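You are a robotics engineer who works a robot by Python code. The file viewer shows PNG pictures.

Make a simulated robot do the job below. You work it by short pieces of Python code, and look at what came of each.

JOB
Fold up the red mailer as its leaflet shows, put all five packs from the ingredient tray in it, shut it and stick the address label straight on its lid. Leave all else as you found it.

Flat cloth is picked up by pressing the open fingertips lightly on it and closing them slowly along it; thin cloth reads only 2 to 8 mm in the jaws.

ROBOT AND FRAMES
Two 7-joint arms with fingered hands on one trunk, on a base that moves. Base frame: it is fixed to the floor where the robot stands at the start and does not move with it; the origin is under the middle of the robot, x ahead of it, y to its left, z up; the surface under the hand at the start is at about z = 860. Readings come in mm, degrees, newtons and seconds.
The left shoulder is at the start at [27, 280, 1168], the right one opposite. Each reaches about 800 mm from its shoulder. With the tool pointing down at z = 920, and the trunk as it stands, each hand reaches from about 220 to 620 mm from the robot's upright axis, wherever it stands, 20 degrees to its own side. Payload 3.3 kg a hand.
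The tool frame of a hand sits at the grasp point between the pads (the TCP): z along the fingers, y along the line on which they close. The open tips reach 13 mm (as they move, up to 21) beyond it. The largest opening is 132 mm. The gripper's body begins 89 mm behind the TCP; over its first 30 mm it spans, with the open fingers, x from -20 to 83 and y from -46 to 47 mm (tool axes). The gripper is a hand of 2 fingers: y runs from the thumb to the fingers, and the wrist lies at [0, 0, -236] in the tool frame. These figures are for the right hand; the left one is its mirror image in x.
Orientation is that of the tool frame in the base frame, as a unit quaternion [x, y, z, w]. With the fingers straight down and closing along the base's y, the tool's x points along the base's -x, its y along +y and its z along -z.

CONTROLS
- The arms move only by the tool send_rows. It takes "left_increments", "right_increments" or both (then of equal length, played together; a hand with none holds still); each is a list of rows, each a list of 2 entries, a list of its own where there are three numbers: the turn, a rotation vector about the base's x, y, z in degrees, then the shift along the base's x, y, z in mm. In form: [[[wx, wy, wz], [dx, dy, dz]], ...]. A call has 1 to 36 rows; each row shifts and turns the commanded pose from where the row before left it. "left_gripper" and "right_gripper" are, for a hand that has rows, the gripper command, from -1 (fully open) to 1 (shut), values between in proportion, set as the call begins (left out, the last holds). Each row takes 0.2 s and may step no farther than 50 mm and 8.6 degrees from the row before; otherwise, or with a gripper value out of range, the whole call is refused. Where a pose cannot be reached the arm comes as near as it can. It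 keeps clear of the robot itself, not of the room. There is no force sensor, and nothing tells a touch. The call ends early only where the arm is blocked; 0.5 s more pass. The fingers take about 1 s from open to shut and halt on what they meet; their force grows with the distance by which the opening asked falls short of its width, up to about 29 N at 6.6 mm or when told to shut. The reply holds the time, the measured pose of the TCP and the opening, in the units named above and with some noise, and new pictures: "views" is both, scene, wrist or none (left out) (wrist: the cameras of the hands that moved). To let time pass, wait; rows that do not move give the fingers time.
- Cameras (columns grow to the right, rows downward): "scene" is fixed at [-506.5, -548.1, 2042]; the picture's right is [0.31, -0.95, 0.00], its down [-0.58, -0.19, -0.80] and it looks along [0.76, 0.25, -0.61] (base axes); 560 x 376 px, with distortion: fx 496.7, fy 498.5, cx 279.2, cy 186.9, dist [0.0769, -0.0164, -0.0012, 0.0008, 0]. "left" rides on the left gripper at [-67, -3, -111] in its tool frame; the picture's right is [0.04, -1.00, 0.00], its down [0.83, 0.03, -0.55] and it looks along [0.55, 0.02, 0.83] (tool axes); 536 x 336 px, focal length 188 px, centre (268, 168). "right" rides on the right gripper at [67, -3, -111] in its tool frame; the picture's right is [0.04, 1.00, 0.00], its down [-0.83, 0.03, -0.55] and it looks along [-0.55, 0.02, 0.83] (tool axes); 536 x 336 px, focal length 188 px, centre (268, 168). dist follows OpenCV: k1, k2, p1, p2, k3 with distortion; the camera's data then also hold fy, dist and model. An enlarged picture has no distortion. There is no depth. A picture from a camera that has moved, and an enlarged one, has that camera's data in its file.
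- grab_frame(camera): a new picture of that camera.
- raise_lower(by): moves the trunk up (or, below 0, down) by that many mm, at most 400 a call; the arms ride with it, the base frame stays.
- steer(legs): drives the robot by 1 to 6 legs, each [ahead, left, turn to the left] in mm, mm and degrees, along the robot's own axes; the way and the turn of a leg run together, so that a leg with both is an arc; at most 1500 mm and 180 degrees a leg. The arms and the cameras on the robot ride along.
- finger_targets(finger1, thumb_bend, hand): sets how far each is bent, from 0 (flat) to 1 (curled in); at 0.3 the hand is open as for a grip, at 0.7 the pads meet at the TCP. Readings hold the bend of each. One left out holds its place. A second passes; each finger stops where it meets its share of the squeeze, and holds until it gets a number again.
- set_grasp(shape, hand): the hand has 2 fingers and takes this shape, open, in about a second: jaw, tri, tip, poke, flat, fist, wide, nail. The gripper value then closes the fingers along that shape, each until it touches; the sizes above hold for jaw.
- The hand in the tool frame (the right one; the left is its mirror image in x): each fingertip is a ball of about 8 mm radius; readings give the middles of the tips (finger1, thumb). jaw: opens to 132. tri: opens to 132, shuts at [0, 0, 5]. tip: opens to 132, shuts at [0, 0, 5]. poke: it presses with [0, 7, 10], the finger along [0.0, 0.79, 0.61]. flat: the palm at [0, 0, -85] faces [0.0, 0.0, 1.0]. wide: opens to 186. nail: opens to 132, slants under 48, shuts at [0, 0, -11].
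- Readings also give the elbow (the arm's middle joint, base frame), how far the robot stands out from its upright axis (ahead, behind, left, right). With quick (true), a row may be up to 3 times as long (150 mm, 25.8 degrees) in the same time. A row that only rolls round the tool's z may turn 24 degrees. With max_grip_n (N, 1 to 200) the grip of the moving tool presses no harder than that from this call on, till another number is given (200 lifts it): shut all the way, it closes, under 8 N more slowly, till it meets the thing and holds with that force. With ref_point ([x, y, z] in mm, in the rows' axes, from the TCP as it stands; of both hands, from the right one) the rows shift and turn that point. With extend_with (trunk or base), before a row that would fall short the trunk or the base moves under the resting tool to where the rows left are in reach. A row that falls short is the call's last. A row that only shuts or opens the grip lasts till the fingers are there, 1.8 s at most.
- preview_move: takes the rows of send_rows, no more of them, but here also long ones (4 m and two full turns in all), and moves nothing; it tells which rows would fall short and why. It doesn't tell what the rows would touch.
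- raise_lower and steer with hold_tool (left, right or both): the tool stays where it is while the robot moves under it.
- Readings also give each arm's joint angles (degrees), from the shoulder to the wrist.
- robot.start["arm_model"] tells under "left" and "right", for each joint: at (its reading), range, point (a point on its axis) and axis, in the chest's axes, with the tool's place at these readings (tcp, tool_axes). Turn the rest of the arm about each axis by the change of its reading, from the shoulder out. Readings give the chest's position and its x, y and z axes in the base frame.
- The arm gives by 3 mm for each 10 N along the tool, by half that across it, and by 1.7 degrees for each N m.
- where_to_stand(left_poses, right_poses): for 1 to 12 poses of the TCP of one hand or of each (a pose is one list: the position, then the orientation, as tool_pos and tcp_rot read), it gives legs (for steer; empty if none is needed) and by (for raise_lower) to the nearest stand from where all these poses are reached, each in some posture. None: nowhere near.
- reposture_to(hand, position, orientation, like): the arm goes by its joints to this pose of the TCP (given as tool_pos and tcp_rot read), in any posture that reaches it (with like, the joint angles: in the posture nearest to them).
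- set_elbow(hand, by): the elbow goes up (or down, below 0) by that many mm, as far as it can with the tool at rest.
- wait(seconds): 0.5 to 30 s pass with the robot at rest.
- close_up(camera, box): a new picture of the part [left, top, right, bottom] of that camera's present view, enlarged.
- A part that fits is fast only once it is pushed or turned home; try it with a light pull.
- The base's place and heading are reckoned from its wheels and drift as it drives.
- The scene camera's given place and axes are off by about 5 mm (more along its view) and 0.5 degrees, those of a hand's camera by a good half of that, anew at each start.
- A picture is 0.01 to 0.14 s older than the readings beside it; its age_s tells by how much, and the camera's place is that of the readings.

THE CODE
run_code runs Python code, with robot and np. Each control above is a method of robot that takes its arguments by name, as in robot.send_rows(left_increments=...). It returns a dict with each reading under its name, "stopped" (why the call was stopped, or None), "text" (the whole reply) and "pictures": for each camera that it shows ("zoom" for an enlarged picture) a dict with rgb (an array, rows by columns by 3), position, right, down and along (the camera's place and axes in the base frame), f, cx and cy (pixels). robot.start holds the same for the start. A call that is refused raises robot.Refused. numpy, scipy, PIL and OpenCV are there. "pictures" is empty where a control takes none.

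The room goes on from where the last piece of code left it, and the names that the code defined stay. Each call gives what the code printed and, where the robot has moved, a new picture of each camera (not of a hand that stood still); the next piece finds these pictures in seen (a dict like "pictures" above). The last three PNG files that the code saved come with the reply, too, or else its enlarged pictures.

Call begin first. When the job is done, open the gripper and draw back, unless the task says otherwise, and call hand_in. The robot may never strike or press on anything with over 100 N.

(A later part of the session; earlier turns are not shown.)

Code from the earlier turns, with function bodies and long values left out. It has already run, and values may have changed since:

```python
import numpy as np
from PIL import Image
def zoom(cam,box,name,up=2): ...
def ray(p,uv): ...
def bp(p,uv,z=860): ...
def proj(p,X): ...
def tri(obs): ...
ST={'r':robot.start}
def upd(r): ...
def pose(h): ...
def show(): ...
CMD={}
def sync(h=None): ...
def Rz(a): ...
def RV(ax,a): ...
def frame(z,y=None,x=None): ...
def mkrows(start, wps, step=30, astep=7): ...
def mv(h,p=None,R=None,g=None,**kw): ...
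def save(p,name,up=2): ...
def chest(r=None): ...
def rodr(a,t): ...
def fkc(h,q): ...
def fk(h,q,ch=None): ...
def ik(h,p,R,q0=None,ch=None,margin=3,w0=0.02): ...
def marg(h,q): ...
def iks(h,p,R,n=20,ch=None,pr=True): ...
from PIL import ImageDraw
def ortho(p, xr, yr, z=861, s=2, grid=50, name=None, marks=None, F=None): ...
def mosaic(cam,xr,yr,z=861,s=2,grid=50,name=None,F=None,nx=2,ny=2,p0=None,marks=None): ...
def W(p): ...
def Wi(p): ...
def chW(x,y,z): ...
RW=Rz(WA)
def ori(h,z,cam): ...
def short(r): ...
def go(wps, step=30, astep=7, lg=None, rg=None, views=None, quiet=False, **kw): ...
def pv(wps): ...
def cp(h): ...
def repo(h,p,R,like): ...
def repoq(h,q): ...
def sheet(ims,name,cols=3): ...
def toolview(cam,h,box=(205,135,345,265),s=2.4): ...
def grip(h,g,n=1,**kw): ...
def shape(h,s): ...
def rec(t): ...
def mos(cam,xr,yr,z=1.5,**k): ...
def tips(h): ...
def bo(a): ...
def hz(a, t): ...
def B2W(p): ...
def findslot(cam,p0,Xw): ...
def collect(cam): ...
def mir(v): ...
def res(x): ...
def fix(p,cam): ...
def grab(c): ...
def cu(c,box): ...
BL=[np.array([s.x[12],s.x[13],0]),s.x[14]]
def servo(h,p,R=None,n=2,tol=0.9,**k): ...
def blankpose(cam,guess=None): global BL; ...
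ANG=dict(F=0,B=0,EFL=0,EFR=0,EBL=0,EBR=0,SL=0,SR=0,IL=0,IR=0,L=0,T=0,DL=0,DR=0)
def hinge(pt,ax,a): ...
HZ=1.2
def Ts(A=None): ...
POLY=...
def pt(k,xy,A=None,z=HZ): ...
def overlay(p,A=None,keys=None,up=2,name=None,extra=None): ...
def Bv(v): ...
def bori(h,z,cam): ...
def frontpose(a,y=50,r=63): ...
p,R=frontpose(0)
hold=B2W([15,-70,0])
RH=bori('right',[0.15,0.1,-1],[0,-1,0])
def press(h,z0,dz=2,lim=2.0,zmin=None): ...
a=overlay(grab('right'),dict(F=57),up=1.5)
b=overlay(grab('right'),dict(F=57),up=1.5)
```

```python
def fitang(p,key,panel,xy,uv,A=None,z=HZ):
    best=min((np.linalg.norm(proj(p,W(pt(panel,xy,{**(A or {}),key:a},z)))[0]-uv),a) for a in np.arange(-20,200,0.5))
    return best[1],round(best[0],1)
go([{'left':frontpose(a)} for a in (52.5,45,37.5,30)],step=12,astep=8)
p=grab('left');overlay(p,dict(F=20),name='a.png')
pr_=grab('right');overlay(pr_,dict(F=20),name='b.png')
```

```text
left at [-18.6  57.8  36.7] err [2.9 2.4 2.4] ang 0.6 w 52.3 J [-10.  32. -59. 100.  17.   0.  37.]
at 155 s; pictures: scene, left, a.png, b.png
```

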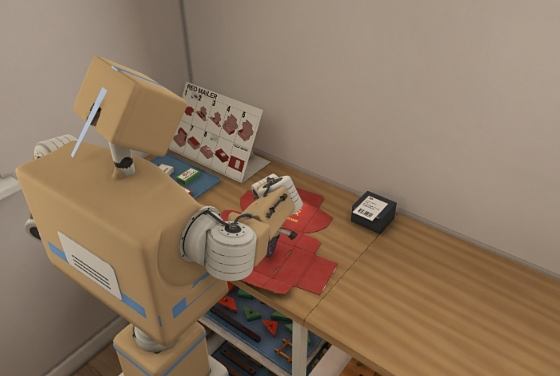

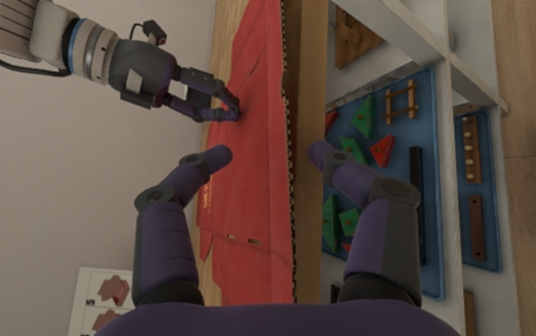

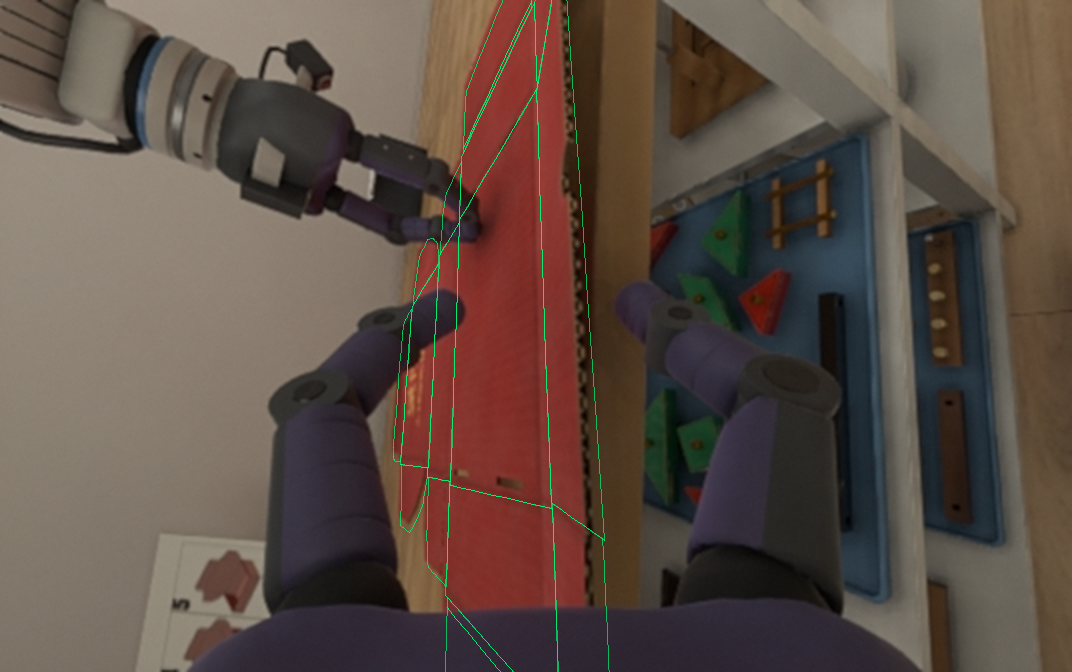

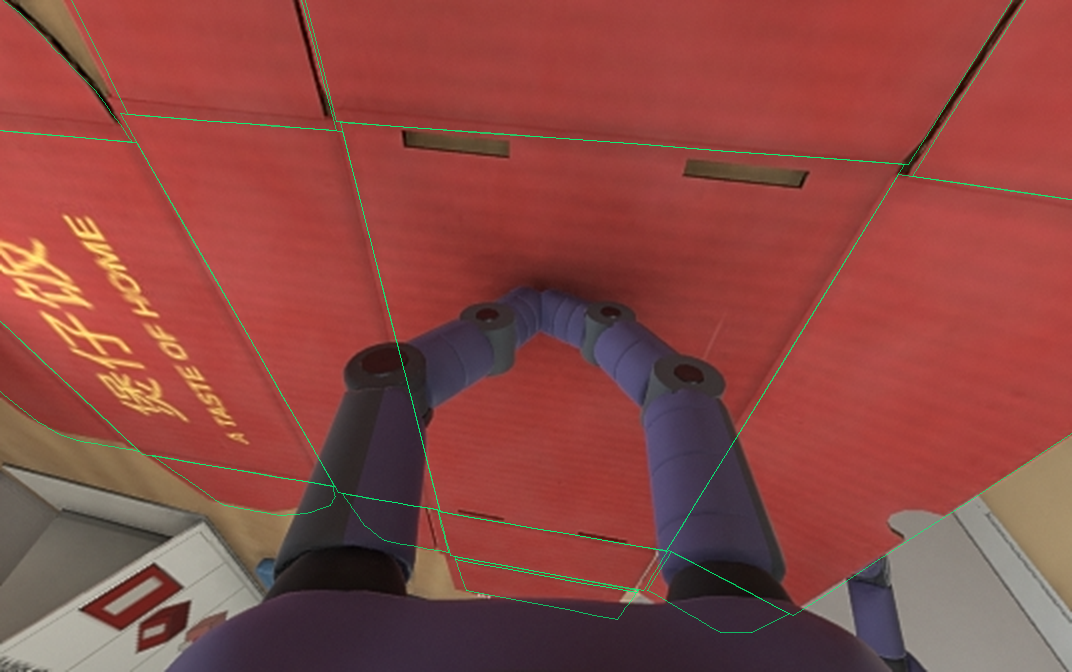

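```python
mv('right',cp('right')+[0,0,70],g=0)
blankpose('right')
hold=B2W([-18,-52,0]);RH=bori('right',[0.0,0.0,-1],[-1,0,0])
mv('right',hold+[0,0,60],RH);servo('right',hold+[0,0,22],n=1)
press('right',18,lim=3)
grip('left',0.87,n=2)
go([{'left':frontpose(a)} for a in np.arange(37.5,106,7.5)],step=12,astep=8)
print(tips('left'),ST['r']['left_width'])
overlay(grab('left'),dict(F=102),name='a.png')
```

```text
right at [147.6 -37.7  85.3] err [-3.4  0.6  1.3] ang 0.4 w 64.9 J [  88.   -6. -119.   62.  -54.    6.  -28.]
blank [129.   26.3] 9.4 n 4
SHORT ["right hand out of reach, approached as far as the arm can: row 12 (row 12: the arm would meet the robot's body; short by 2.0 mm and 5.0 degrees)"]
right at [123.8 -33.3  65.7] J [  77.  -17. -104.   37.  -72.   -1.   28.]
Traceback (most recent call last):
  File "code34", line 4, in <module>
    mv('right',hold+[0,0,60],RH);servo('right',hold+[0,0,22],n=1)
    ~~^^^^^^^^^^^^^^^^^^^^^^^^^^
  File "code5", line 56, in mv
    return go({h:(p,R)},**({'lg':g} if h=='left' else {'rg':g}),**kw)
  File "code14", line 21, in go
    raise RuntimeError('move fell short')
RuntimeError: move fell short
at 159 s; pictures: scene, right, 275_zoom.png, 276_zoom.png, 277_zoom.png
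```

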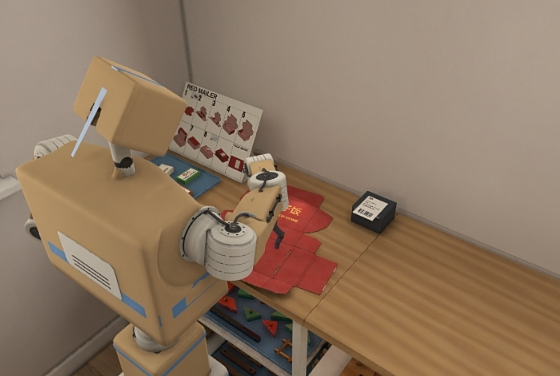

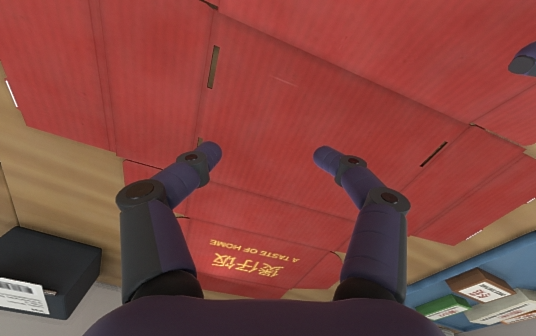

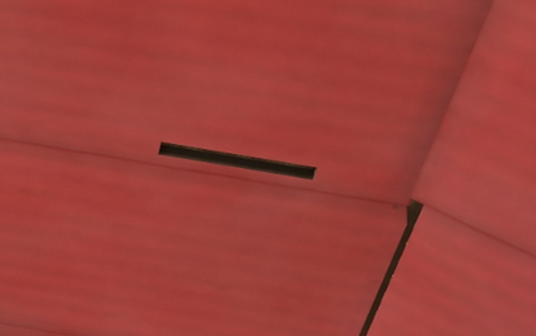

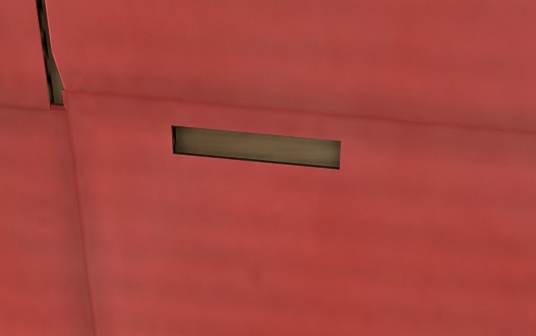

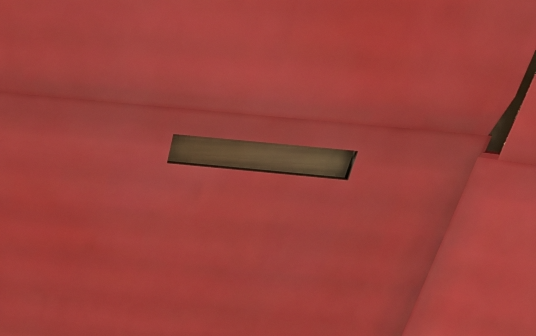

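```python
mv('right',[110,-130,150],ori('right',[0.1,0.1,-1],[0,-1,0]))
blankpose('right')
grip('left',0.6,n=2)
p,R=frontpose(21,y=25,r=60);servo('left',p,R,n=1)
grip('left',1,n=3);print(ST['r']['left_width'])
def carry(h,c1,a1,n=6,extra=0,**k):
    c0,a0=BL[0].copy(),BL[1];p0=cp(h);R0=CMD[h][1];g=Rz(-a0).apply(p0-c0);w=[]
    for s_ in np.linspace(0,1,n+1)[1:]:
        c=c0*(1-s_)+np.array([c1[0],c1[1],0])*s_;a=a0*(1-s_)+a1*s_
        w.append({h:(c+Rz(a).apply(g),Rz(a-a0+extra*s_)*R0)})
    return w
go(carry('left',(92,10),0,extra=-8),step=8,astep=3)
blankpose('right',[94,14,2])
overlay(grab('right'),dict(F=21),name='a.png')
```

```text
right at [ 110.3 -129.1  149.6] err [ 0.3  0.9 -0.4] ang 0.8 w 65.1 J [  93.   17. -105.   92.  -68.   -2.  -15.]
blank [128.2  28.5] 9.4 n 4
left servo at [-13.   33.8  23.5] cmd [-14.8  34.   24.1]
0.1
left at [-48.1  38.7  24.5] err [ 0.1 -0.2  0.4] ang 0.3 w 0.1 J [ -1.  35. -66.  90.   8.  17.  33.]
blank [91.6 18.9] 3.1 n 4
at 169 s; pictures: scene, right, left, a.png
```

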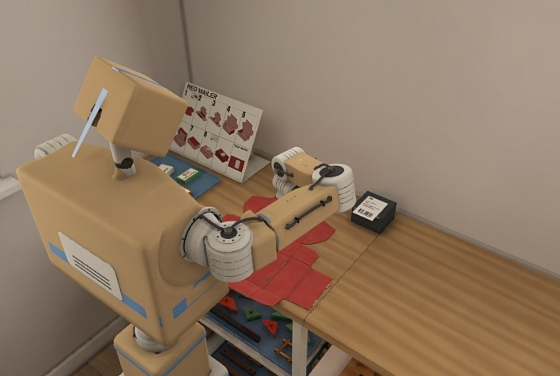

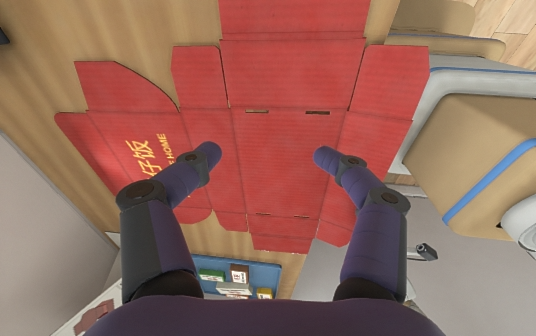

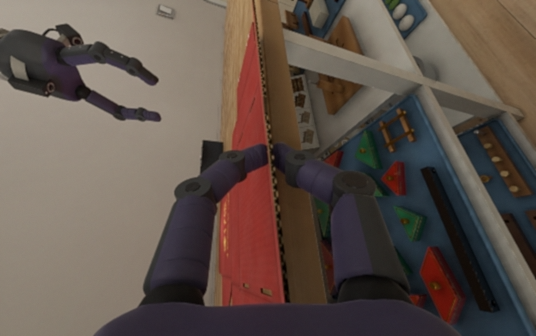

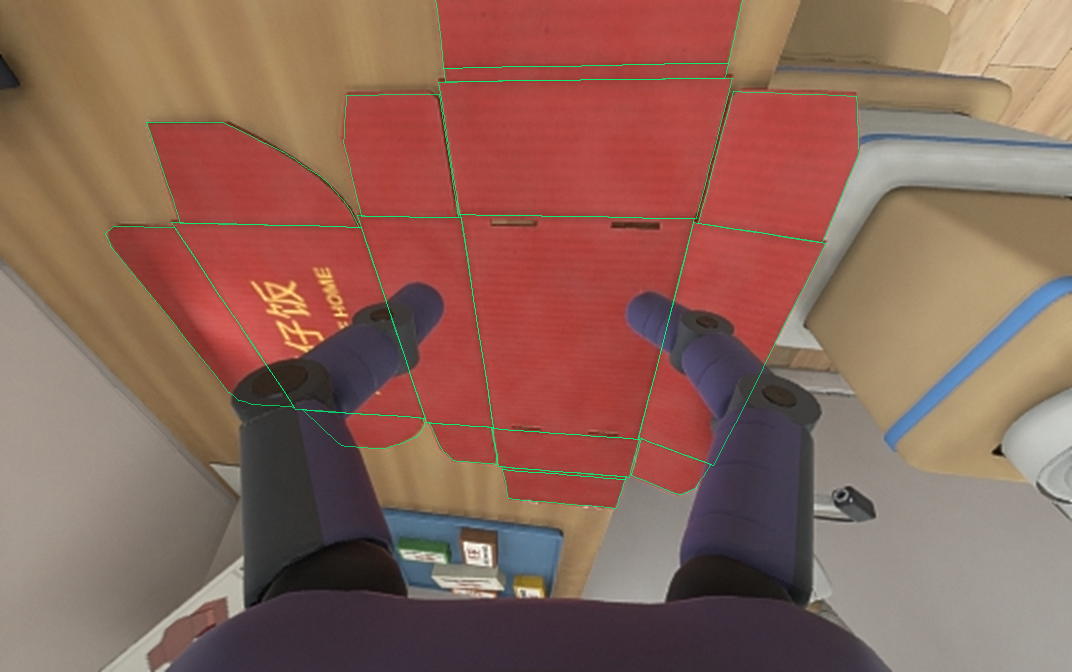

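```python
grip('left',0.87,n=2)
blankpose('right')
p,R=frontpose(22,y=50);mv('left',p,R,step=12)
hold=B2W([-25,-15,0]);RH=bori('right',[0.03,0.35,-1],[-1,0,0])
mv('right',hold+[0,0,60],RH,g=1);servo('right',hold+[0,0,22],n=1)
press('right',18,lim=3)
go([{'left':frontpose(a)} for a in np.arange(30,106,7.5)],step=12,astep=8)
print(tips('left'),ST['r']['left_width'])
overlay(grab('left'),dict(F=102),name='a.png')
```

```text
blank [92.6 16.2] 2.6 n 4
left at [-48.7  62.7  25.2] err [ 2.3 -0.9 -0.8] ang 0.6 w 8.1 J [ -9.  35. -63.  94.  17.  14.  32.]
right at [68.9  2.5 61.2] err [0.5 2.3 1.2] ang 0.4 w 0.0 J [ 67.   5. -89.  74. -64. -14.  59.]
right servo at [68.6  0.9 23. ] cmd [67.8 -0.8 21. ]
z 18 err 2.1 [17.9 15.1]
z 16 err 0.0 [13.8 11. ]
right at [68.5  1.2 16.7] err [0.7 1.9 2.7] ang 0.3 w 0.0 J [ 63.   4. -92.  67. -57. -14.  52.]
z 14 err 2.7 [14.5 13.3]
right at [68.6  0.9 16.2] err [0.8 1.6 4.2] ang 0.5 w 0.0 J [ 63.   4. -92.  66. -57. -14.  52.]
z 12 err 4.2 [14.  12.8]
left at [27.9 69.9 65.1] err [ 0.5  2.8 -0.1] ang 0.4 w 7.8 J [ 40.  30. -57.  79. -64.   8. 126.]
[[38.9 66.5 59.4]
 [16.9 66.  65.9]] 7.8
at 181 s; pictures: scene, right, left, a.png
```

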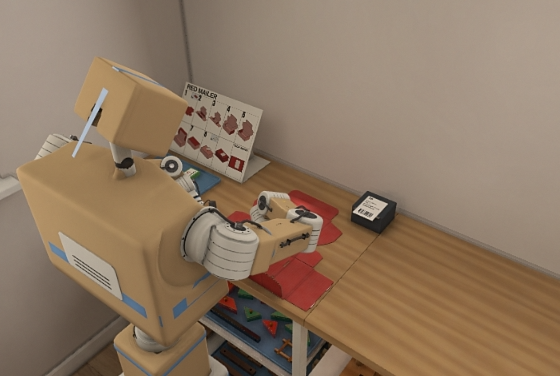

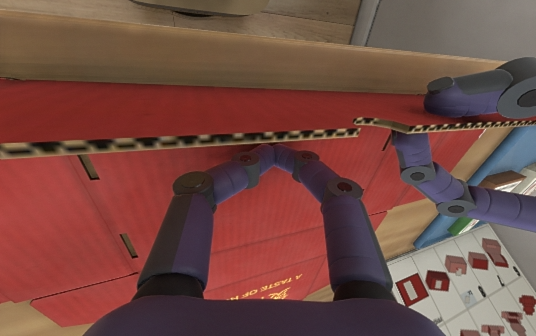

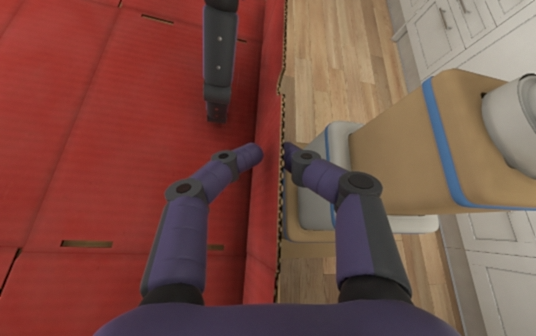

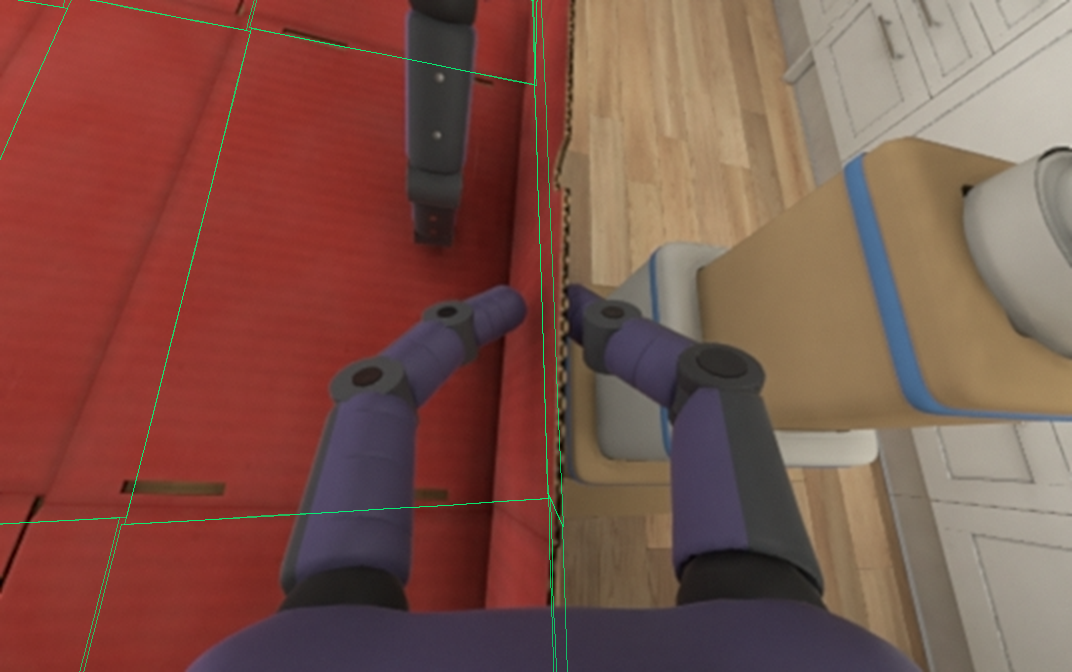

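```python
mos('left',(-20,260),(-160,200),name='a.png',s=2.5,nx=1,ny=1,grid=20)
show()
```

```text
left [545.7  -7.6 925.1] [0.688, 0.58, -0.409, 0.152] w 7.8 J [39.6, 30.5, -56.7, 78.9, -64.1, 8.1, 126.5] elb [531.6, 352.9, 1163.0]
right [563.  -85.3 876.1] [0.15, 0.974, 0.166, 0.042] w 0.0 J [62.6, 3.8, -91.8, 66.8, -56.8, -14.0, 52.2] elb [377.8, -313.6, 1218.2]
t 181.1 base [207.5, 30.1, -19.5] chest [213.0, 34.2, 1355.4] out [438.0, 301.0, 485.0, 339.0] [-636.0, 124.0]
at 181 s; pictures: a.png
```

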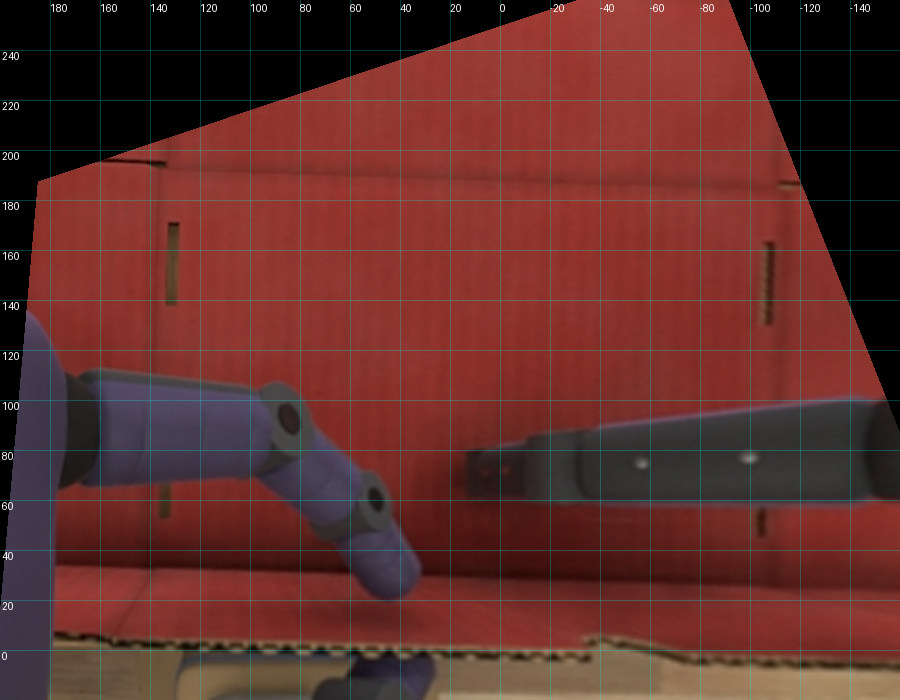

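```python
BL=[np.array([108.5,13.5,0]),-1.9]
go([{'left':frontpose(a)} for a in (85,77.5,70,62.5)],step=12,astep=8)
grip('left',0.4,n=2)
mv('right',cp('right')+[10,-10,50])
blankpose('left')
overlay(grab('left'),dict(F=60),name='a.png')
```

```text
left at [ 2.7 70.5 59.6] err [ 3.  -0.5 -0.3] ang 0.6 w 8.7 J [ 16.  44. -57. 108. -27. -11.  89.]
right at [76.4 -8.7 61.6] err [-1.4  2.1 -0.4] ang 0.4 w 0.0 J [ 68.   7. -90.  75. -63. -13.  59.]
blank [108.8  14.2] -1.9 n 2
at 186 s; pictures: scene, right, left, a.png
```

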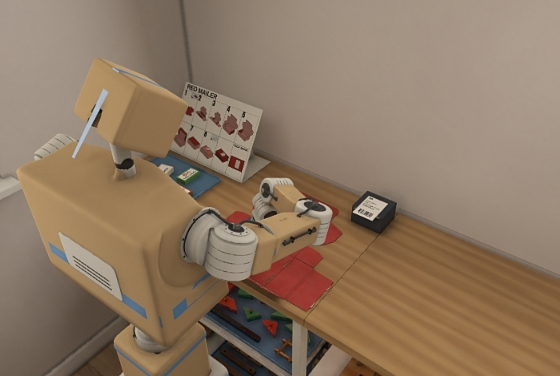

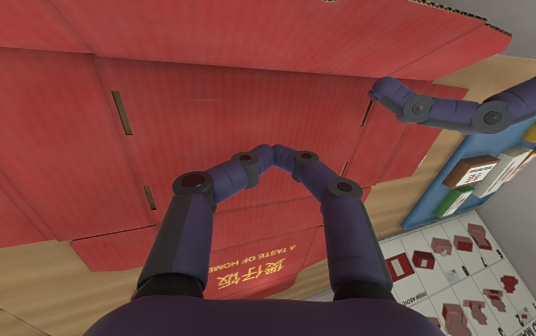

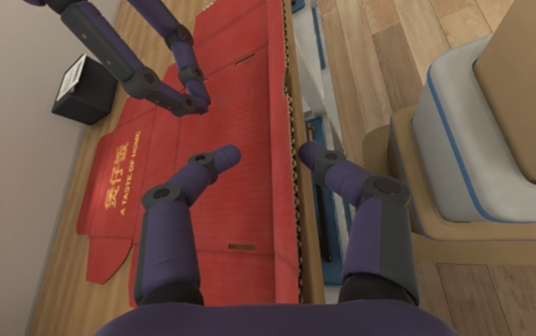

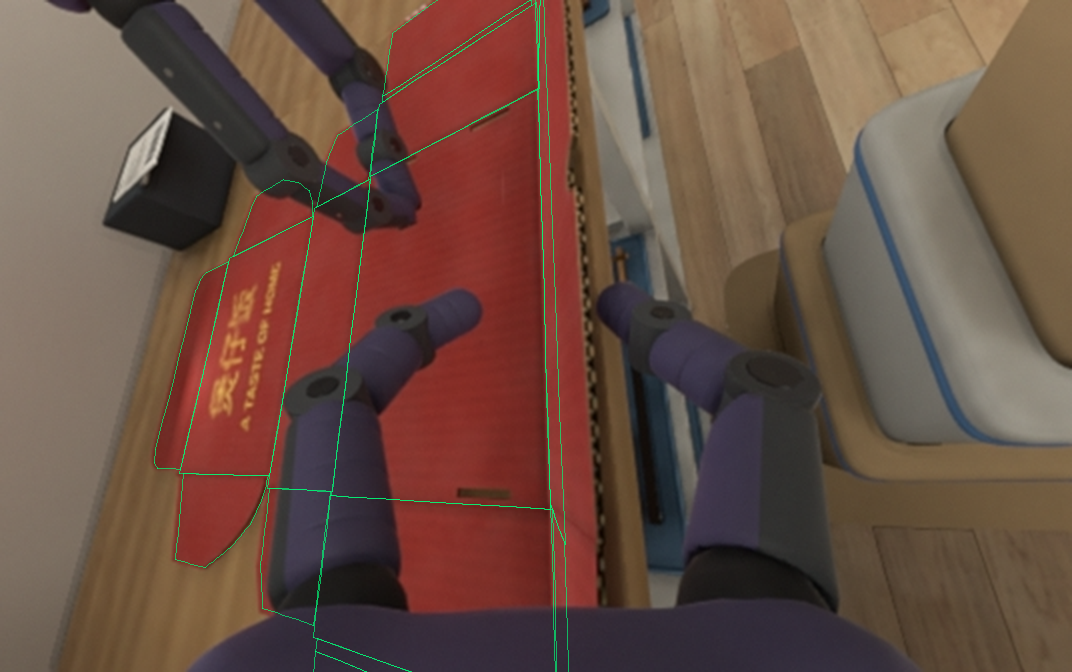

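```python
def fitline(p,key,panel,a,b,uv,A=None,z=HZ,rng=(-20,200)):
    out=[]
    for an in np.arange(rng[0],rng[1],0.5):
        AA={**(A or {}),key:an};P=W(pt(panel,a,AA,z));Q=W(pt(panel,b,AA,z));L=np.linspace(P,Q,400);L=L[(L-p['position'])@p['along']>10]
        if len(L): out.append((np.linalg.norm(proj(p,L)-uv,axis=1).min(),an))
    e,an=min(out);return an,round(e,1)
p=grab('left');print(fitline(p,'F','F',(-156.5,-120),(-156.5,120),(294,200)))
ANG['F']=51
# back the left hand off the wall, shut it
p0,R0=frontpose(62.5,r=110);mv('left',p0,R0);grip('left',1)
def pushpose(a,y=45,r=60,off=11):
    # shut fingertips press on the outer face; tool mostly along the crease
    R=RV([0,1,0],a);tip=np.array([-80,y,HZ])+R.apply([-r,0,-off])
    z=np.array([0.35,-0.75,-0.55]);z/=np.linalg.norm(z)
    return B2W(tip-5*z),bori('left',z,[-1,0,0.2])
for a in (40,90,140):
    p_,R_=pushpose(a);print(a,p_,RW.inv().apply(R_.as_matrix().T).round(2).tolist());iks('left',W(p_),R_,n=8)
```

```text
(np.float64(53.5), np.float64(0.3))
left at [-19.9  72.2 101.9] err [ 1.7 -0.2  0.3] ang 0.6 w 40.1 J [ 15.  49. -55. 121. -29. -17.  95.]
40 [-24.3  67.4  34.1] [[0.93, 0.35, 0.06], [0.15, -0.54, 0.83], [0.33, -0.77, -0.55]]
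  m37 [  41.   45. -108.  107.   11.  -11.   37.] elbow [ 516.  424. 1177.]
  m37 [  40.   45. -107.  107.   11.  -11.   37.] elbow [ 514.  425. 1177.]
  m36 [-10.  23. -20. 105. -48. -19.   7.] elbow [ 335.  400. 1081.]
  m13 [-14.   3.   5. 102. -71. -29.  -5.] elbow [ 288.  324. 1064.]
  m3 [-12.  -6.  16. 100. -81. -35.  -9.] elbow [ 280.  285. 1064.]
90 [17.7 66.  64. ] [[0.93, 0.35, 0.06], [0.15, -0.54, 0.83], [0.33, -0.77, -0.55]]
  m37 [  8.  36. -42. 107. -35. -15.  25.] elbow [ 426.  424. 1113.]
  m37 [ 16.  42. -56. 107. -25. -13.  30.] elbow [ 454.  433. 1133.]
  m32 [ -1.  24. -21. 105. -52. -20.  16.] elbow [ 378.  390. 1083.]
  m19 [ -4.  13.  -7. 103. -65. -26.  10.] elbow [ 348.  351. 1068.]
  m17 [  64.   40. -130.  108.   20.  -13.   52.] elbow [ 571.  384. 1231.]
140 [67.5 64.4 51. ] [[0.93, 0.35, 0.06], [0.15, -0.54, 0.83], [0.33, -0.77, -0.55]]
  m32 [  9.  22. -24.  92. -52. -17.  13.] elbow [ 416.  363. 1086.]
  m24 [  62.   37. -123.   96.   13.   -5.   57.] elbow [ 573.  368. 1224.]
  m3 [  73.   28. -144.   95.   29.   -8.   67.] elbow [ 593.  328. 1252.]
  m3 [  6.  -6.  17.  85. -81. -40.  -7.] elbow [ 366.  257. 1067.]
at 188 s; pictures: scene, left
```

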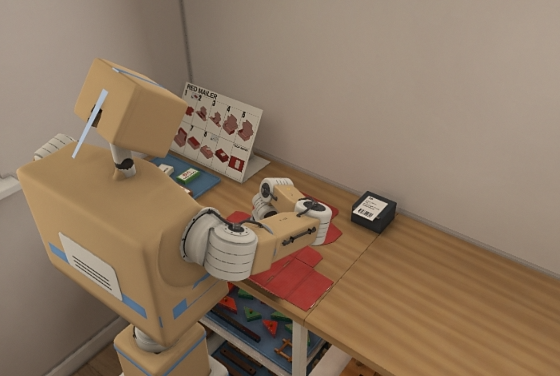

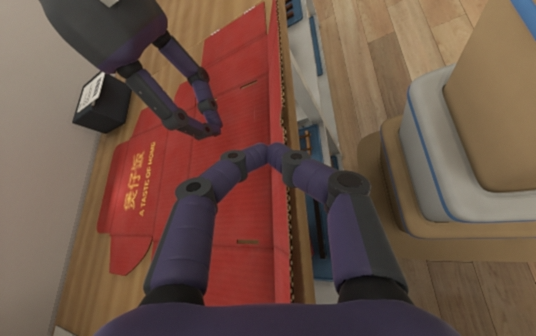

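```python
def frontpose2(a,ah,y=45,r=62,gap=9):
    # outer ball touches the wall at angle a; hand rolled to ah
    Rh=RV([0,1,0],ah);z=Rh.apply(hz(-50,0));cam=Rh.apply(-hz(40,0))
    ball=np.array([-80,y,HZ])+RV([0,1,0],a).apply([-r,0,-9.2])
    tip=ball+Rh.apply([0,0,8+gap/2])
    return B2W(tip-5*z),bori('left',z,cam)
grip('left',0.6,n=2)
go([{'left':frontpose(55,y=45,r=110)},{'left':frontpose(55,y=45,r=62)}],step=20)
grip('left',0.86,n=2)
hold=B2W([10,-25,0]);RH=bori('right',[0.1,0.35,-1],[-1,0,0])
mv('right',hold+[0,0,50],RH,g=1);mv('right',hold+[0,0,22]);mv('right',hold+[0,0,8],step=5)
path=[{'left':frontpose2(a,min(a,100))} for a in np.arange(57.5,126,7.5)]
pv(path);go(path,step=12,astep=8)
p=grab('left');overlay(p,dict(F=125),name='a.png')
overlay(grab('right'),dict(F=125),name='b.png')
```

```text
left at [-4.5 67.  53.5] err [ 2.5  0.1 -1.1] ang 0.4 w 26.8 J [ 11.  44. -58. 109. -18. -11.  77.]
right at [119.  -12.2  50.9] err [ 1.1 -1.1  0.9] ang 0.4 w 0.0 J [ 68.   6. -90.  67. -58. -14.  56.]
right at [118.1 -10.8  21. ] err [ 0.2  0.3 -1. ] ang 0.5 w 0.0 J [ 65.   4. -92.  62. -54. -14.  52.]
right at [117.9 -11.7  14.5] err [-0.  -0.6  6.5] ang 0.5 w 0.0 J [ 64.   3. -93.  60. -52. -13.  51.]
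PV: every row is in reach
left at [72.2 64.6 58. ] err [ 0.9  0.2 -0.3] ang 0.6 w 8.2 J [ 49.  23. -62.  60. -66.  14. 113.]
at 197 s; pictures: scene, right, left, a.png, b.png
```

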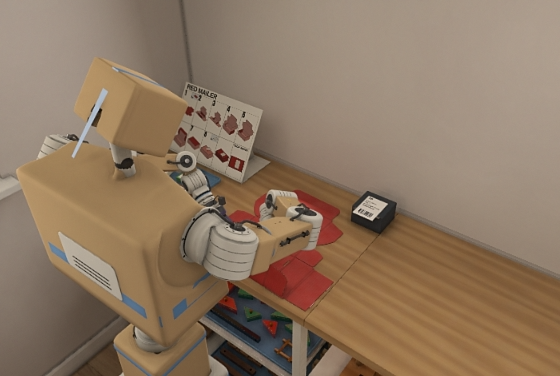

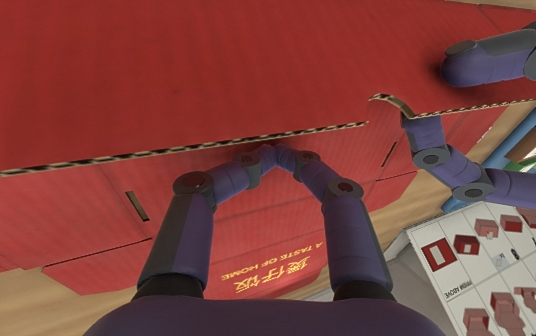

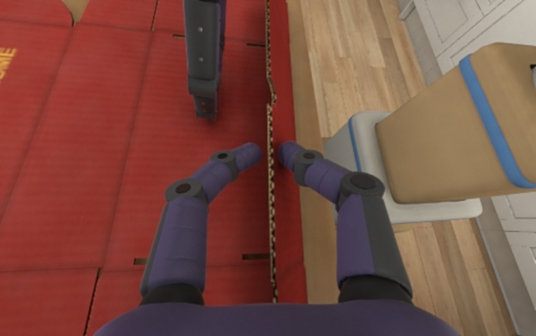

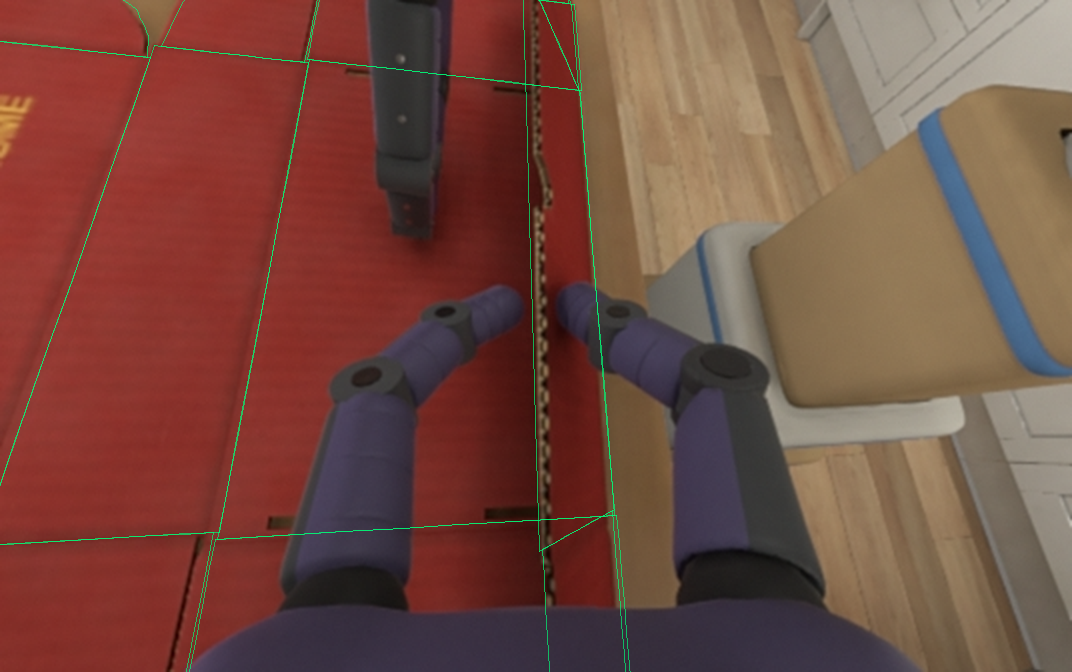

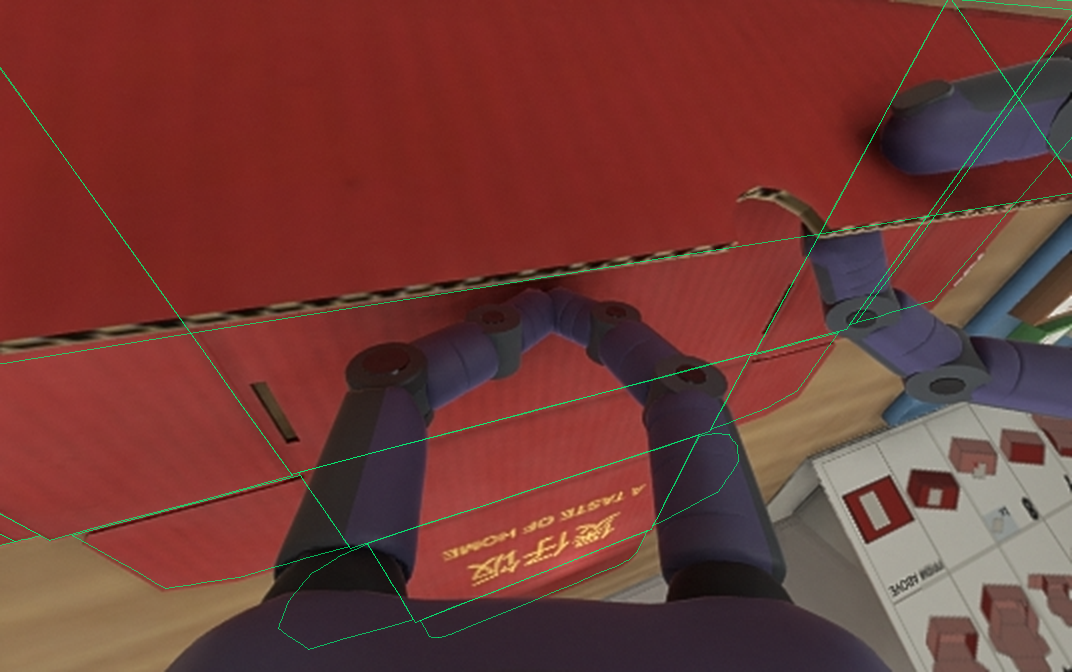

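```python
go([{'left':frontpose(a,y=45)} for a in (115,107.5,100,92.5,86)],step=12,astep=8)
grip('left',0.55,n=2)
p=grab('left');overlay(p,dict(F=85),name='a.png')
```

```text
left at [26.4 66.2 68. ] err [0.6 0.4 0.7] ang 0.2 w 7.7 J [ 33.  36. -56.  94. -54.  -2. 115.]
at 200 s; pictures: scene, left, a.png
```

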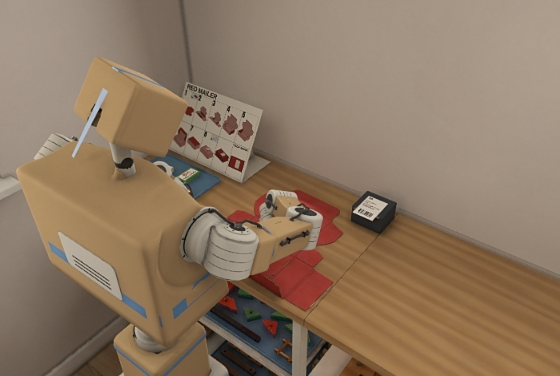

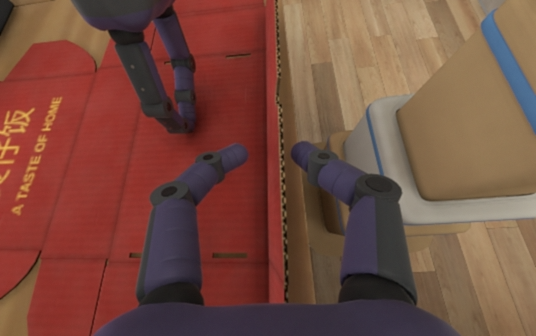

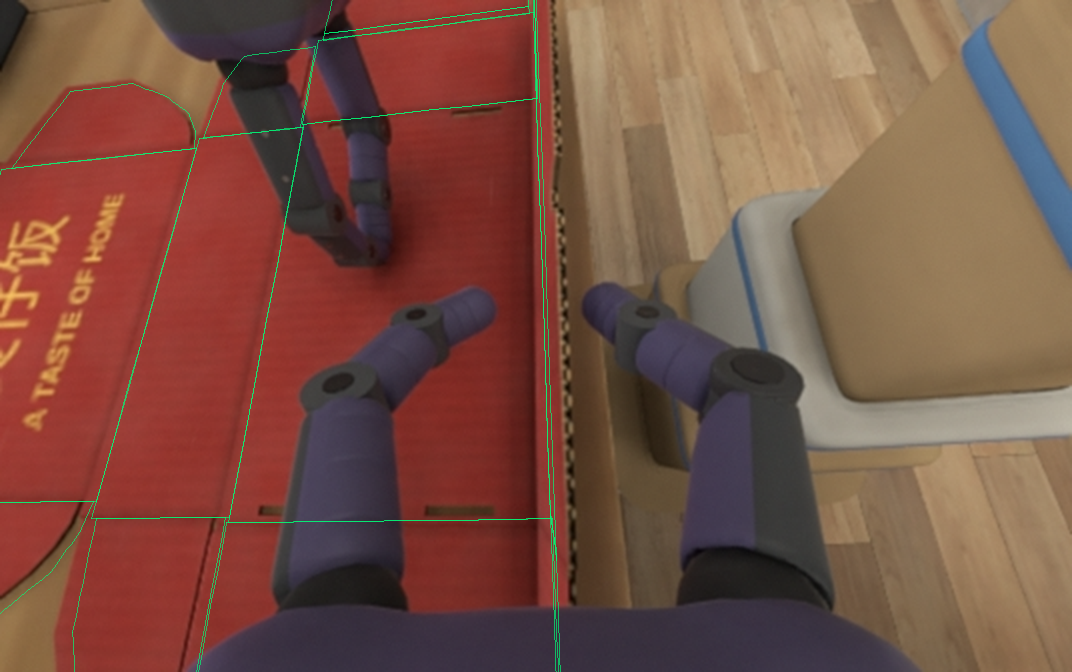

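```python
print(fitline(p,'F','F',(-156.5,-120),(-156.5,120),(283.5,200)))
grip('left',0.86,n=2)
path=[{'left':frontpose2(a,min(a,108))} for a in list(np.arange(92.5,131,7.5))+[135,138]]
go(path,step=12,astep=8)
p1=grab('left')
go([{'left':frontpose2(a,min(a,108))} for a in (130,120,110)]+[{'left':frontpose(a,y=45)} for a in (102,96,90)],step=12,astep=8)
grip('left',0.55,n=2)
p=grab('left');sheet([overlay(p1,dict(F=136),up=1.6),overlay(p,dict(F=90),up=1.6)],'a.png',1)
```

```text
(np.float64(81.5), np.float64(0.6))
left at [84.9 64.3 48.5] err [ 1.7  0.4 -0.2] ang 0.7 w 9.5 J [ 60.   9. -82.  27. -68.  38. 108.]
left at [33.8 66.3 67.8] err [3.3 0.6 0.4] ang 0.3 w 8.7 J [ 36.  34. -57.  88. -57.   1. 117.]
at 207 s; pictures: scene, left, a.png
```

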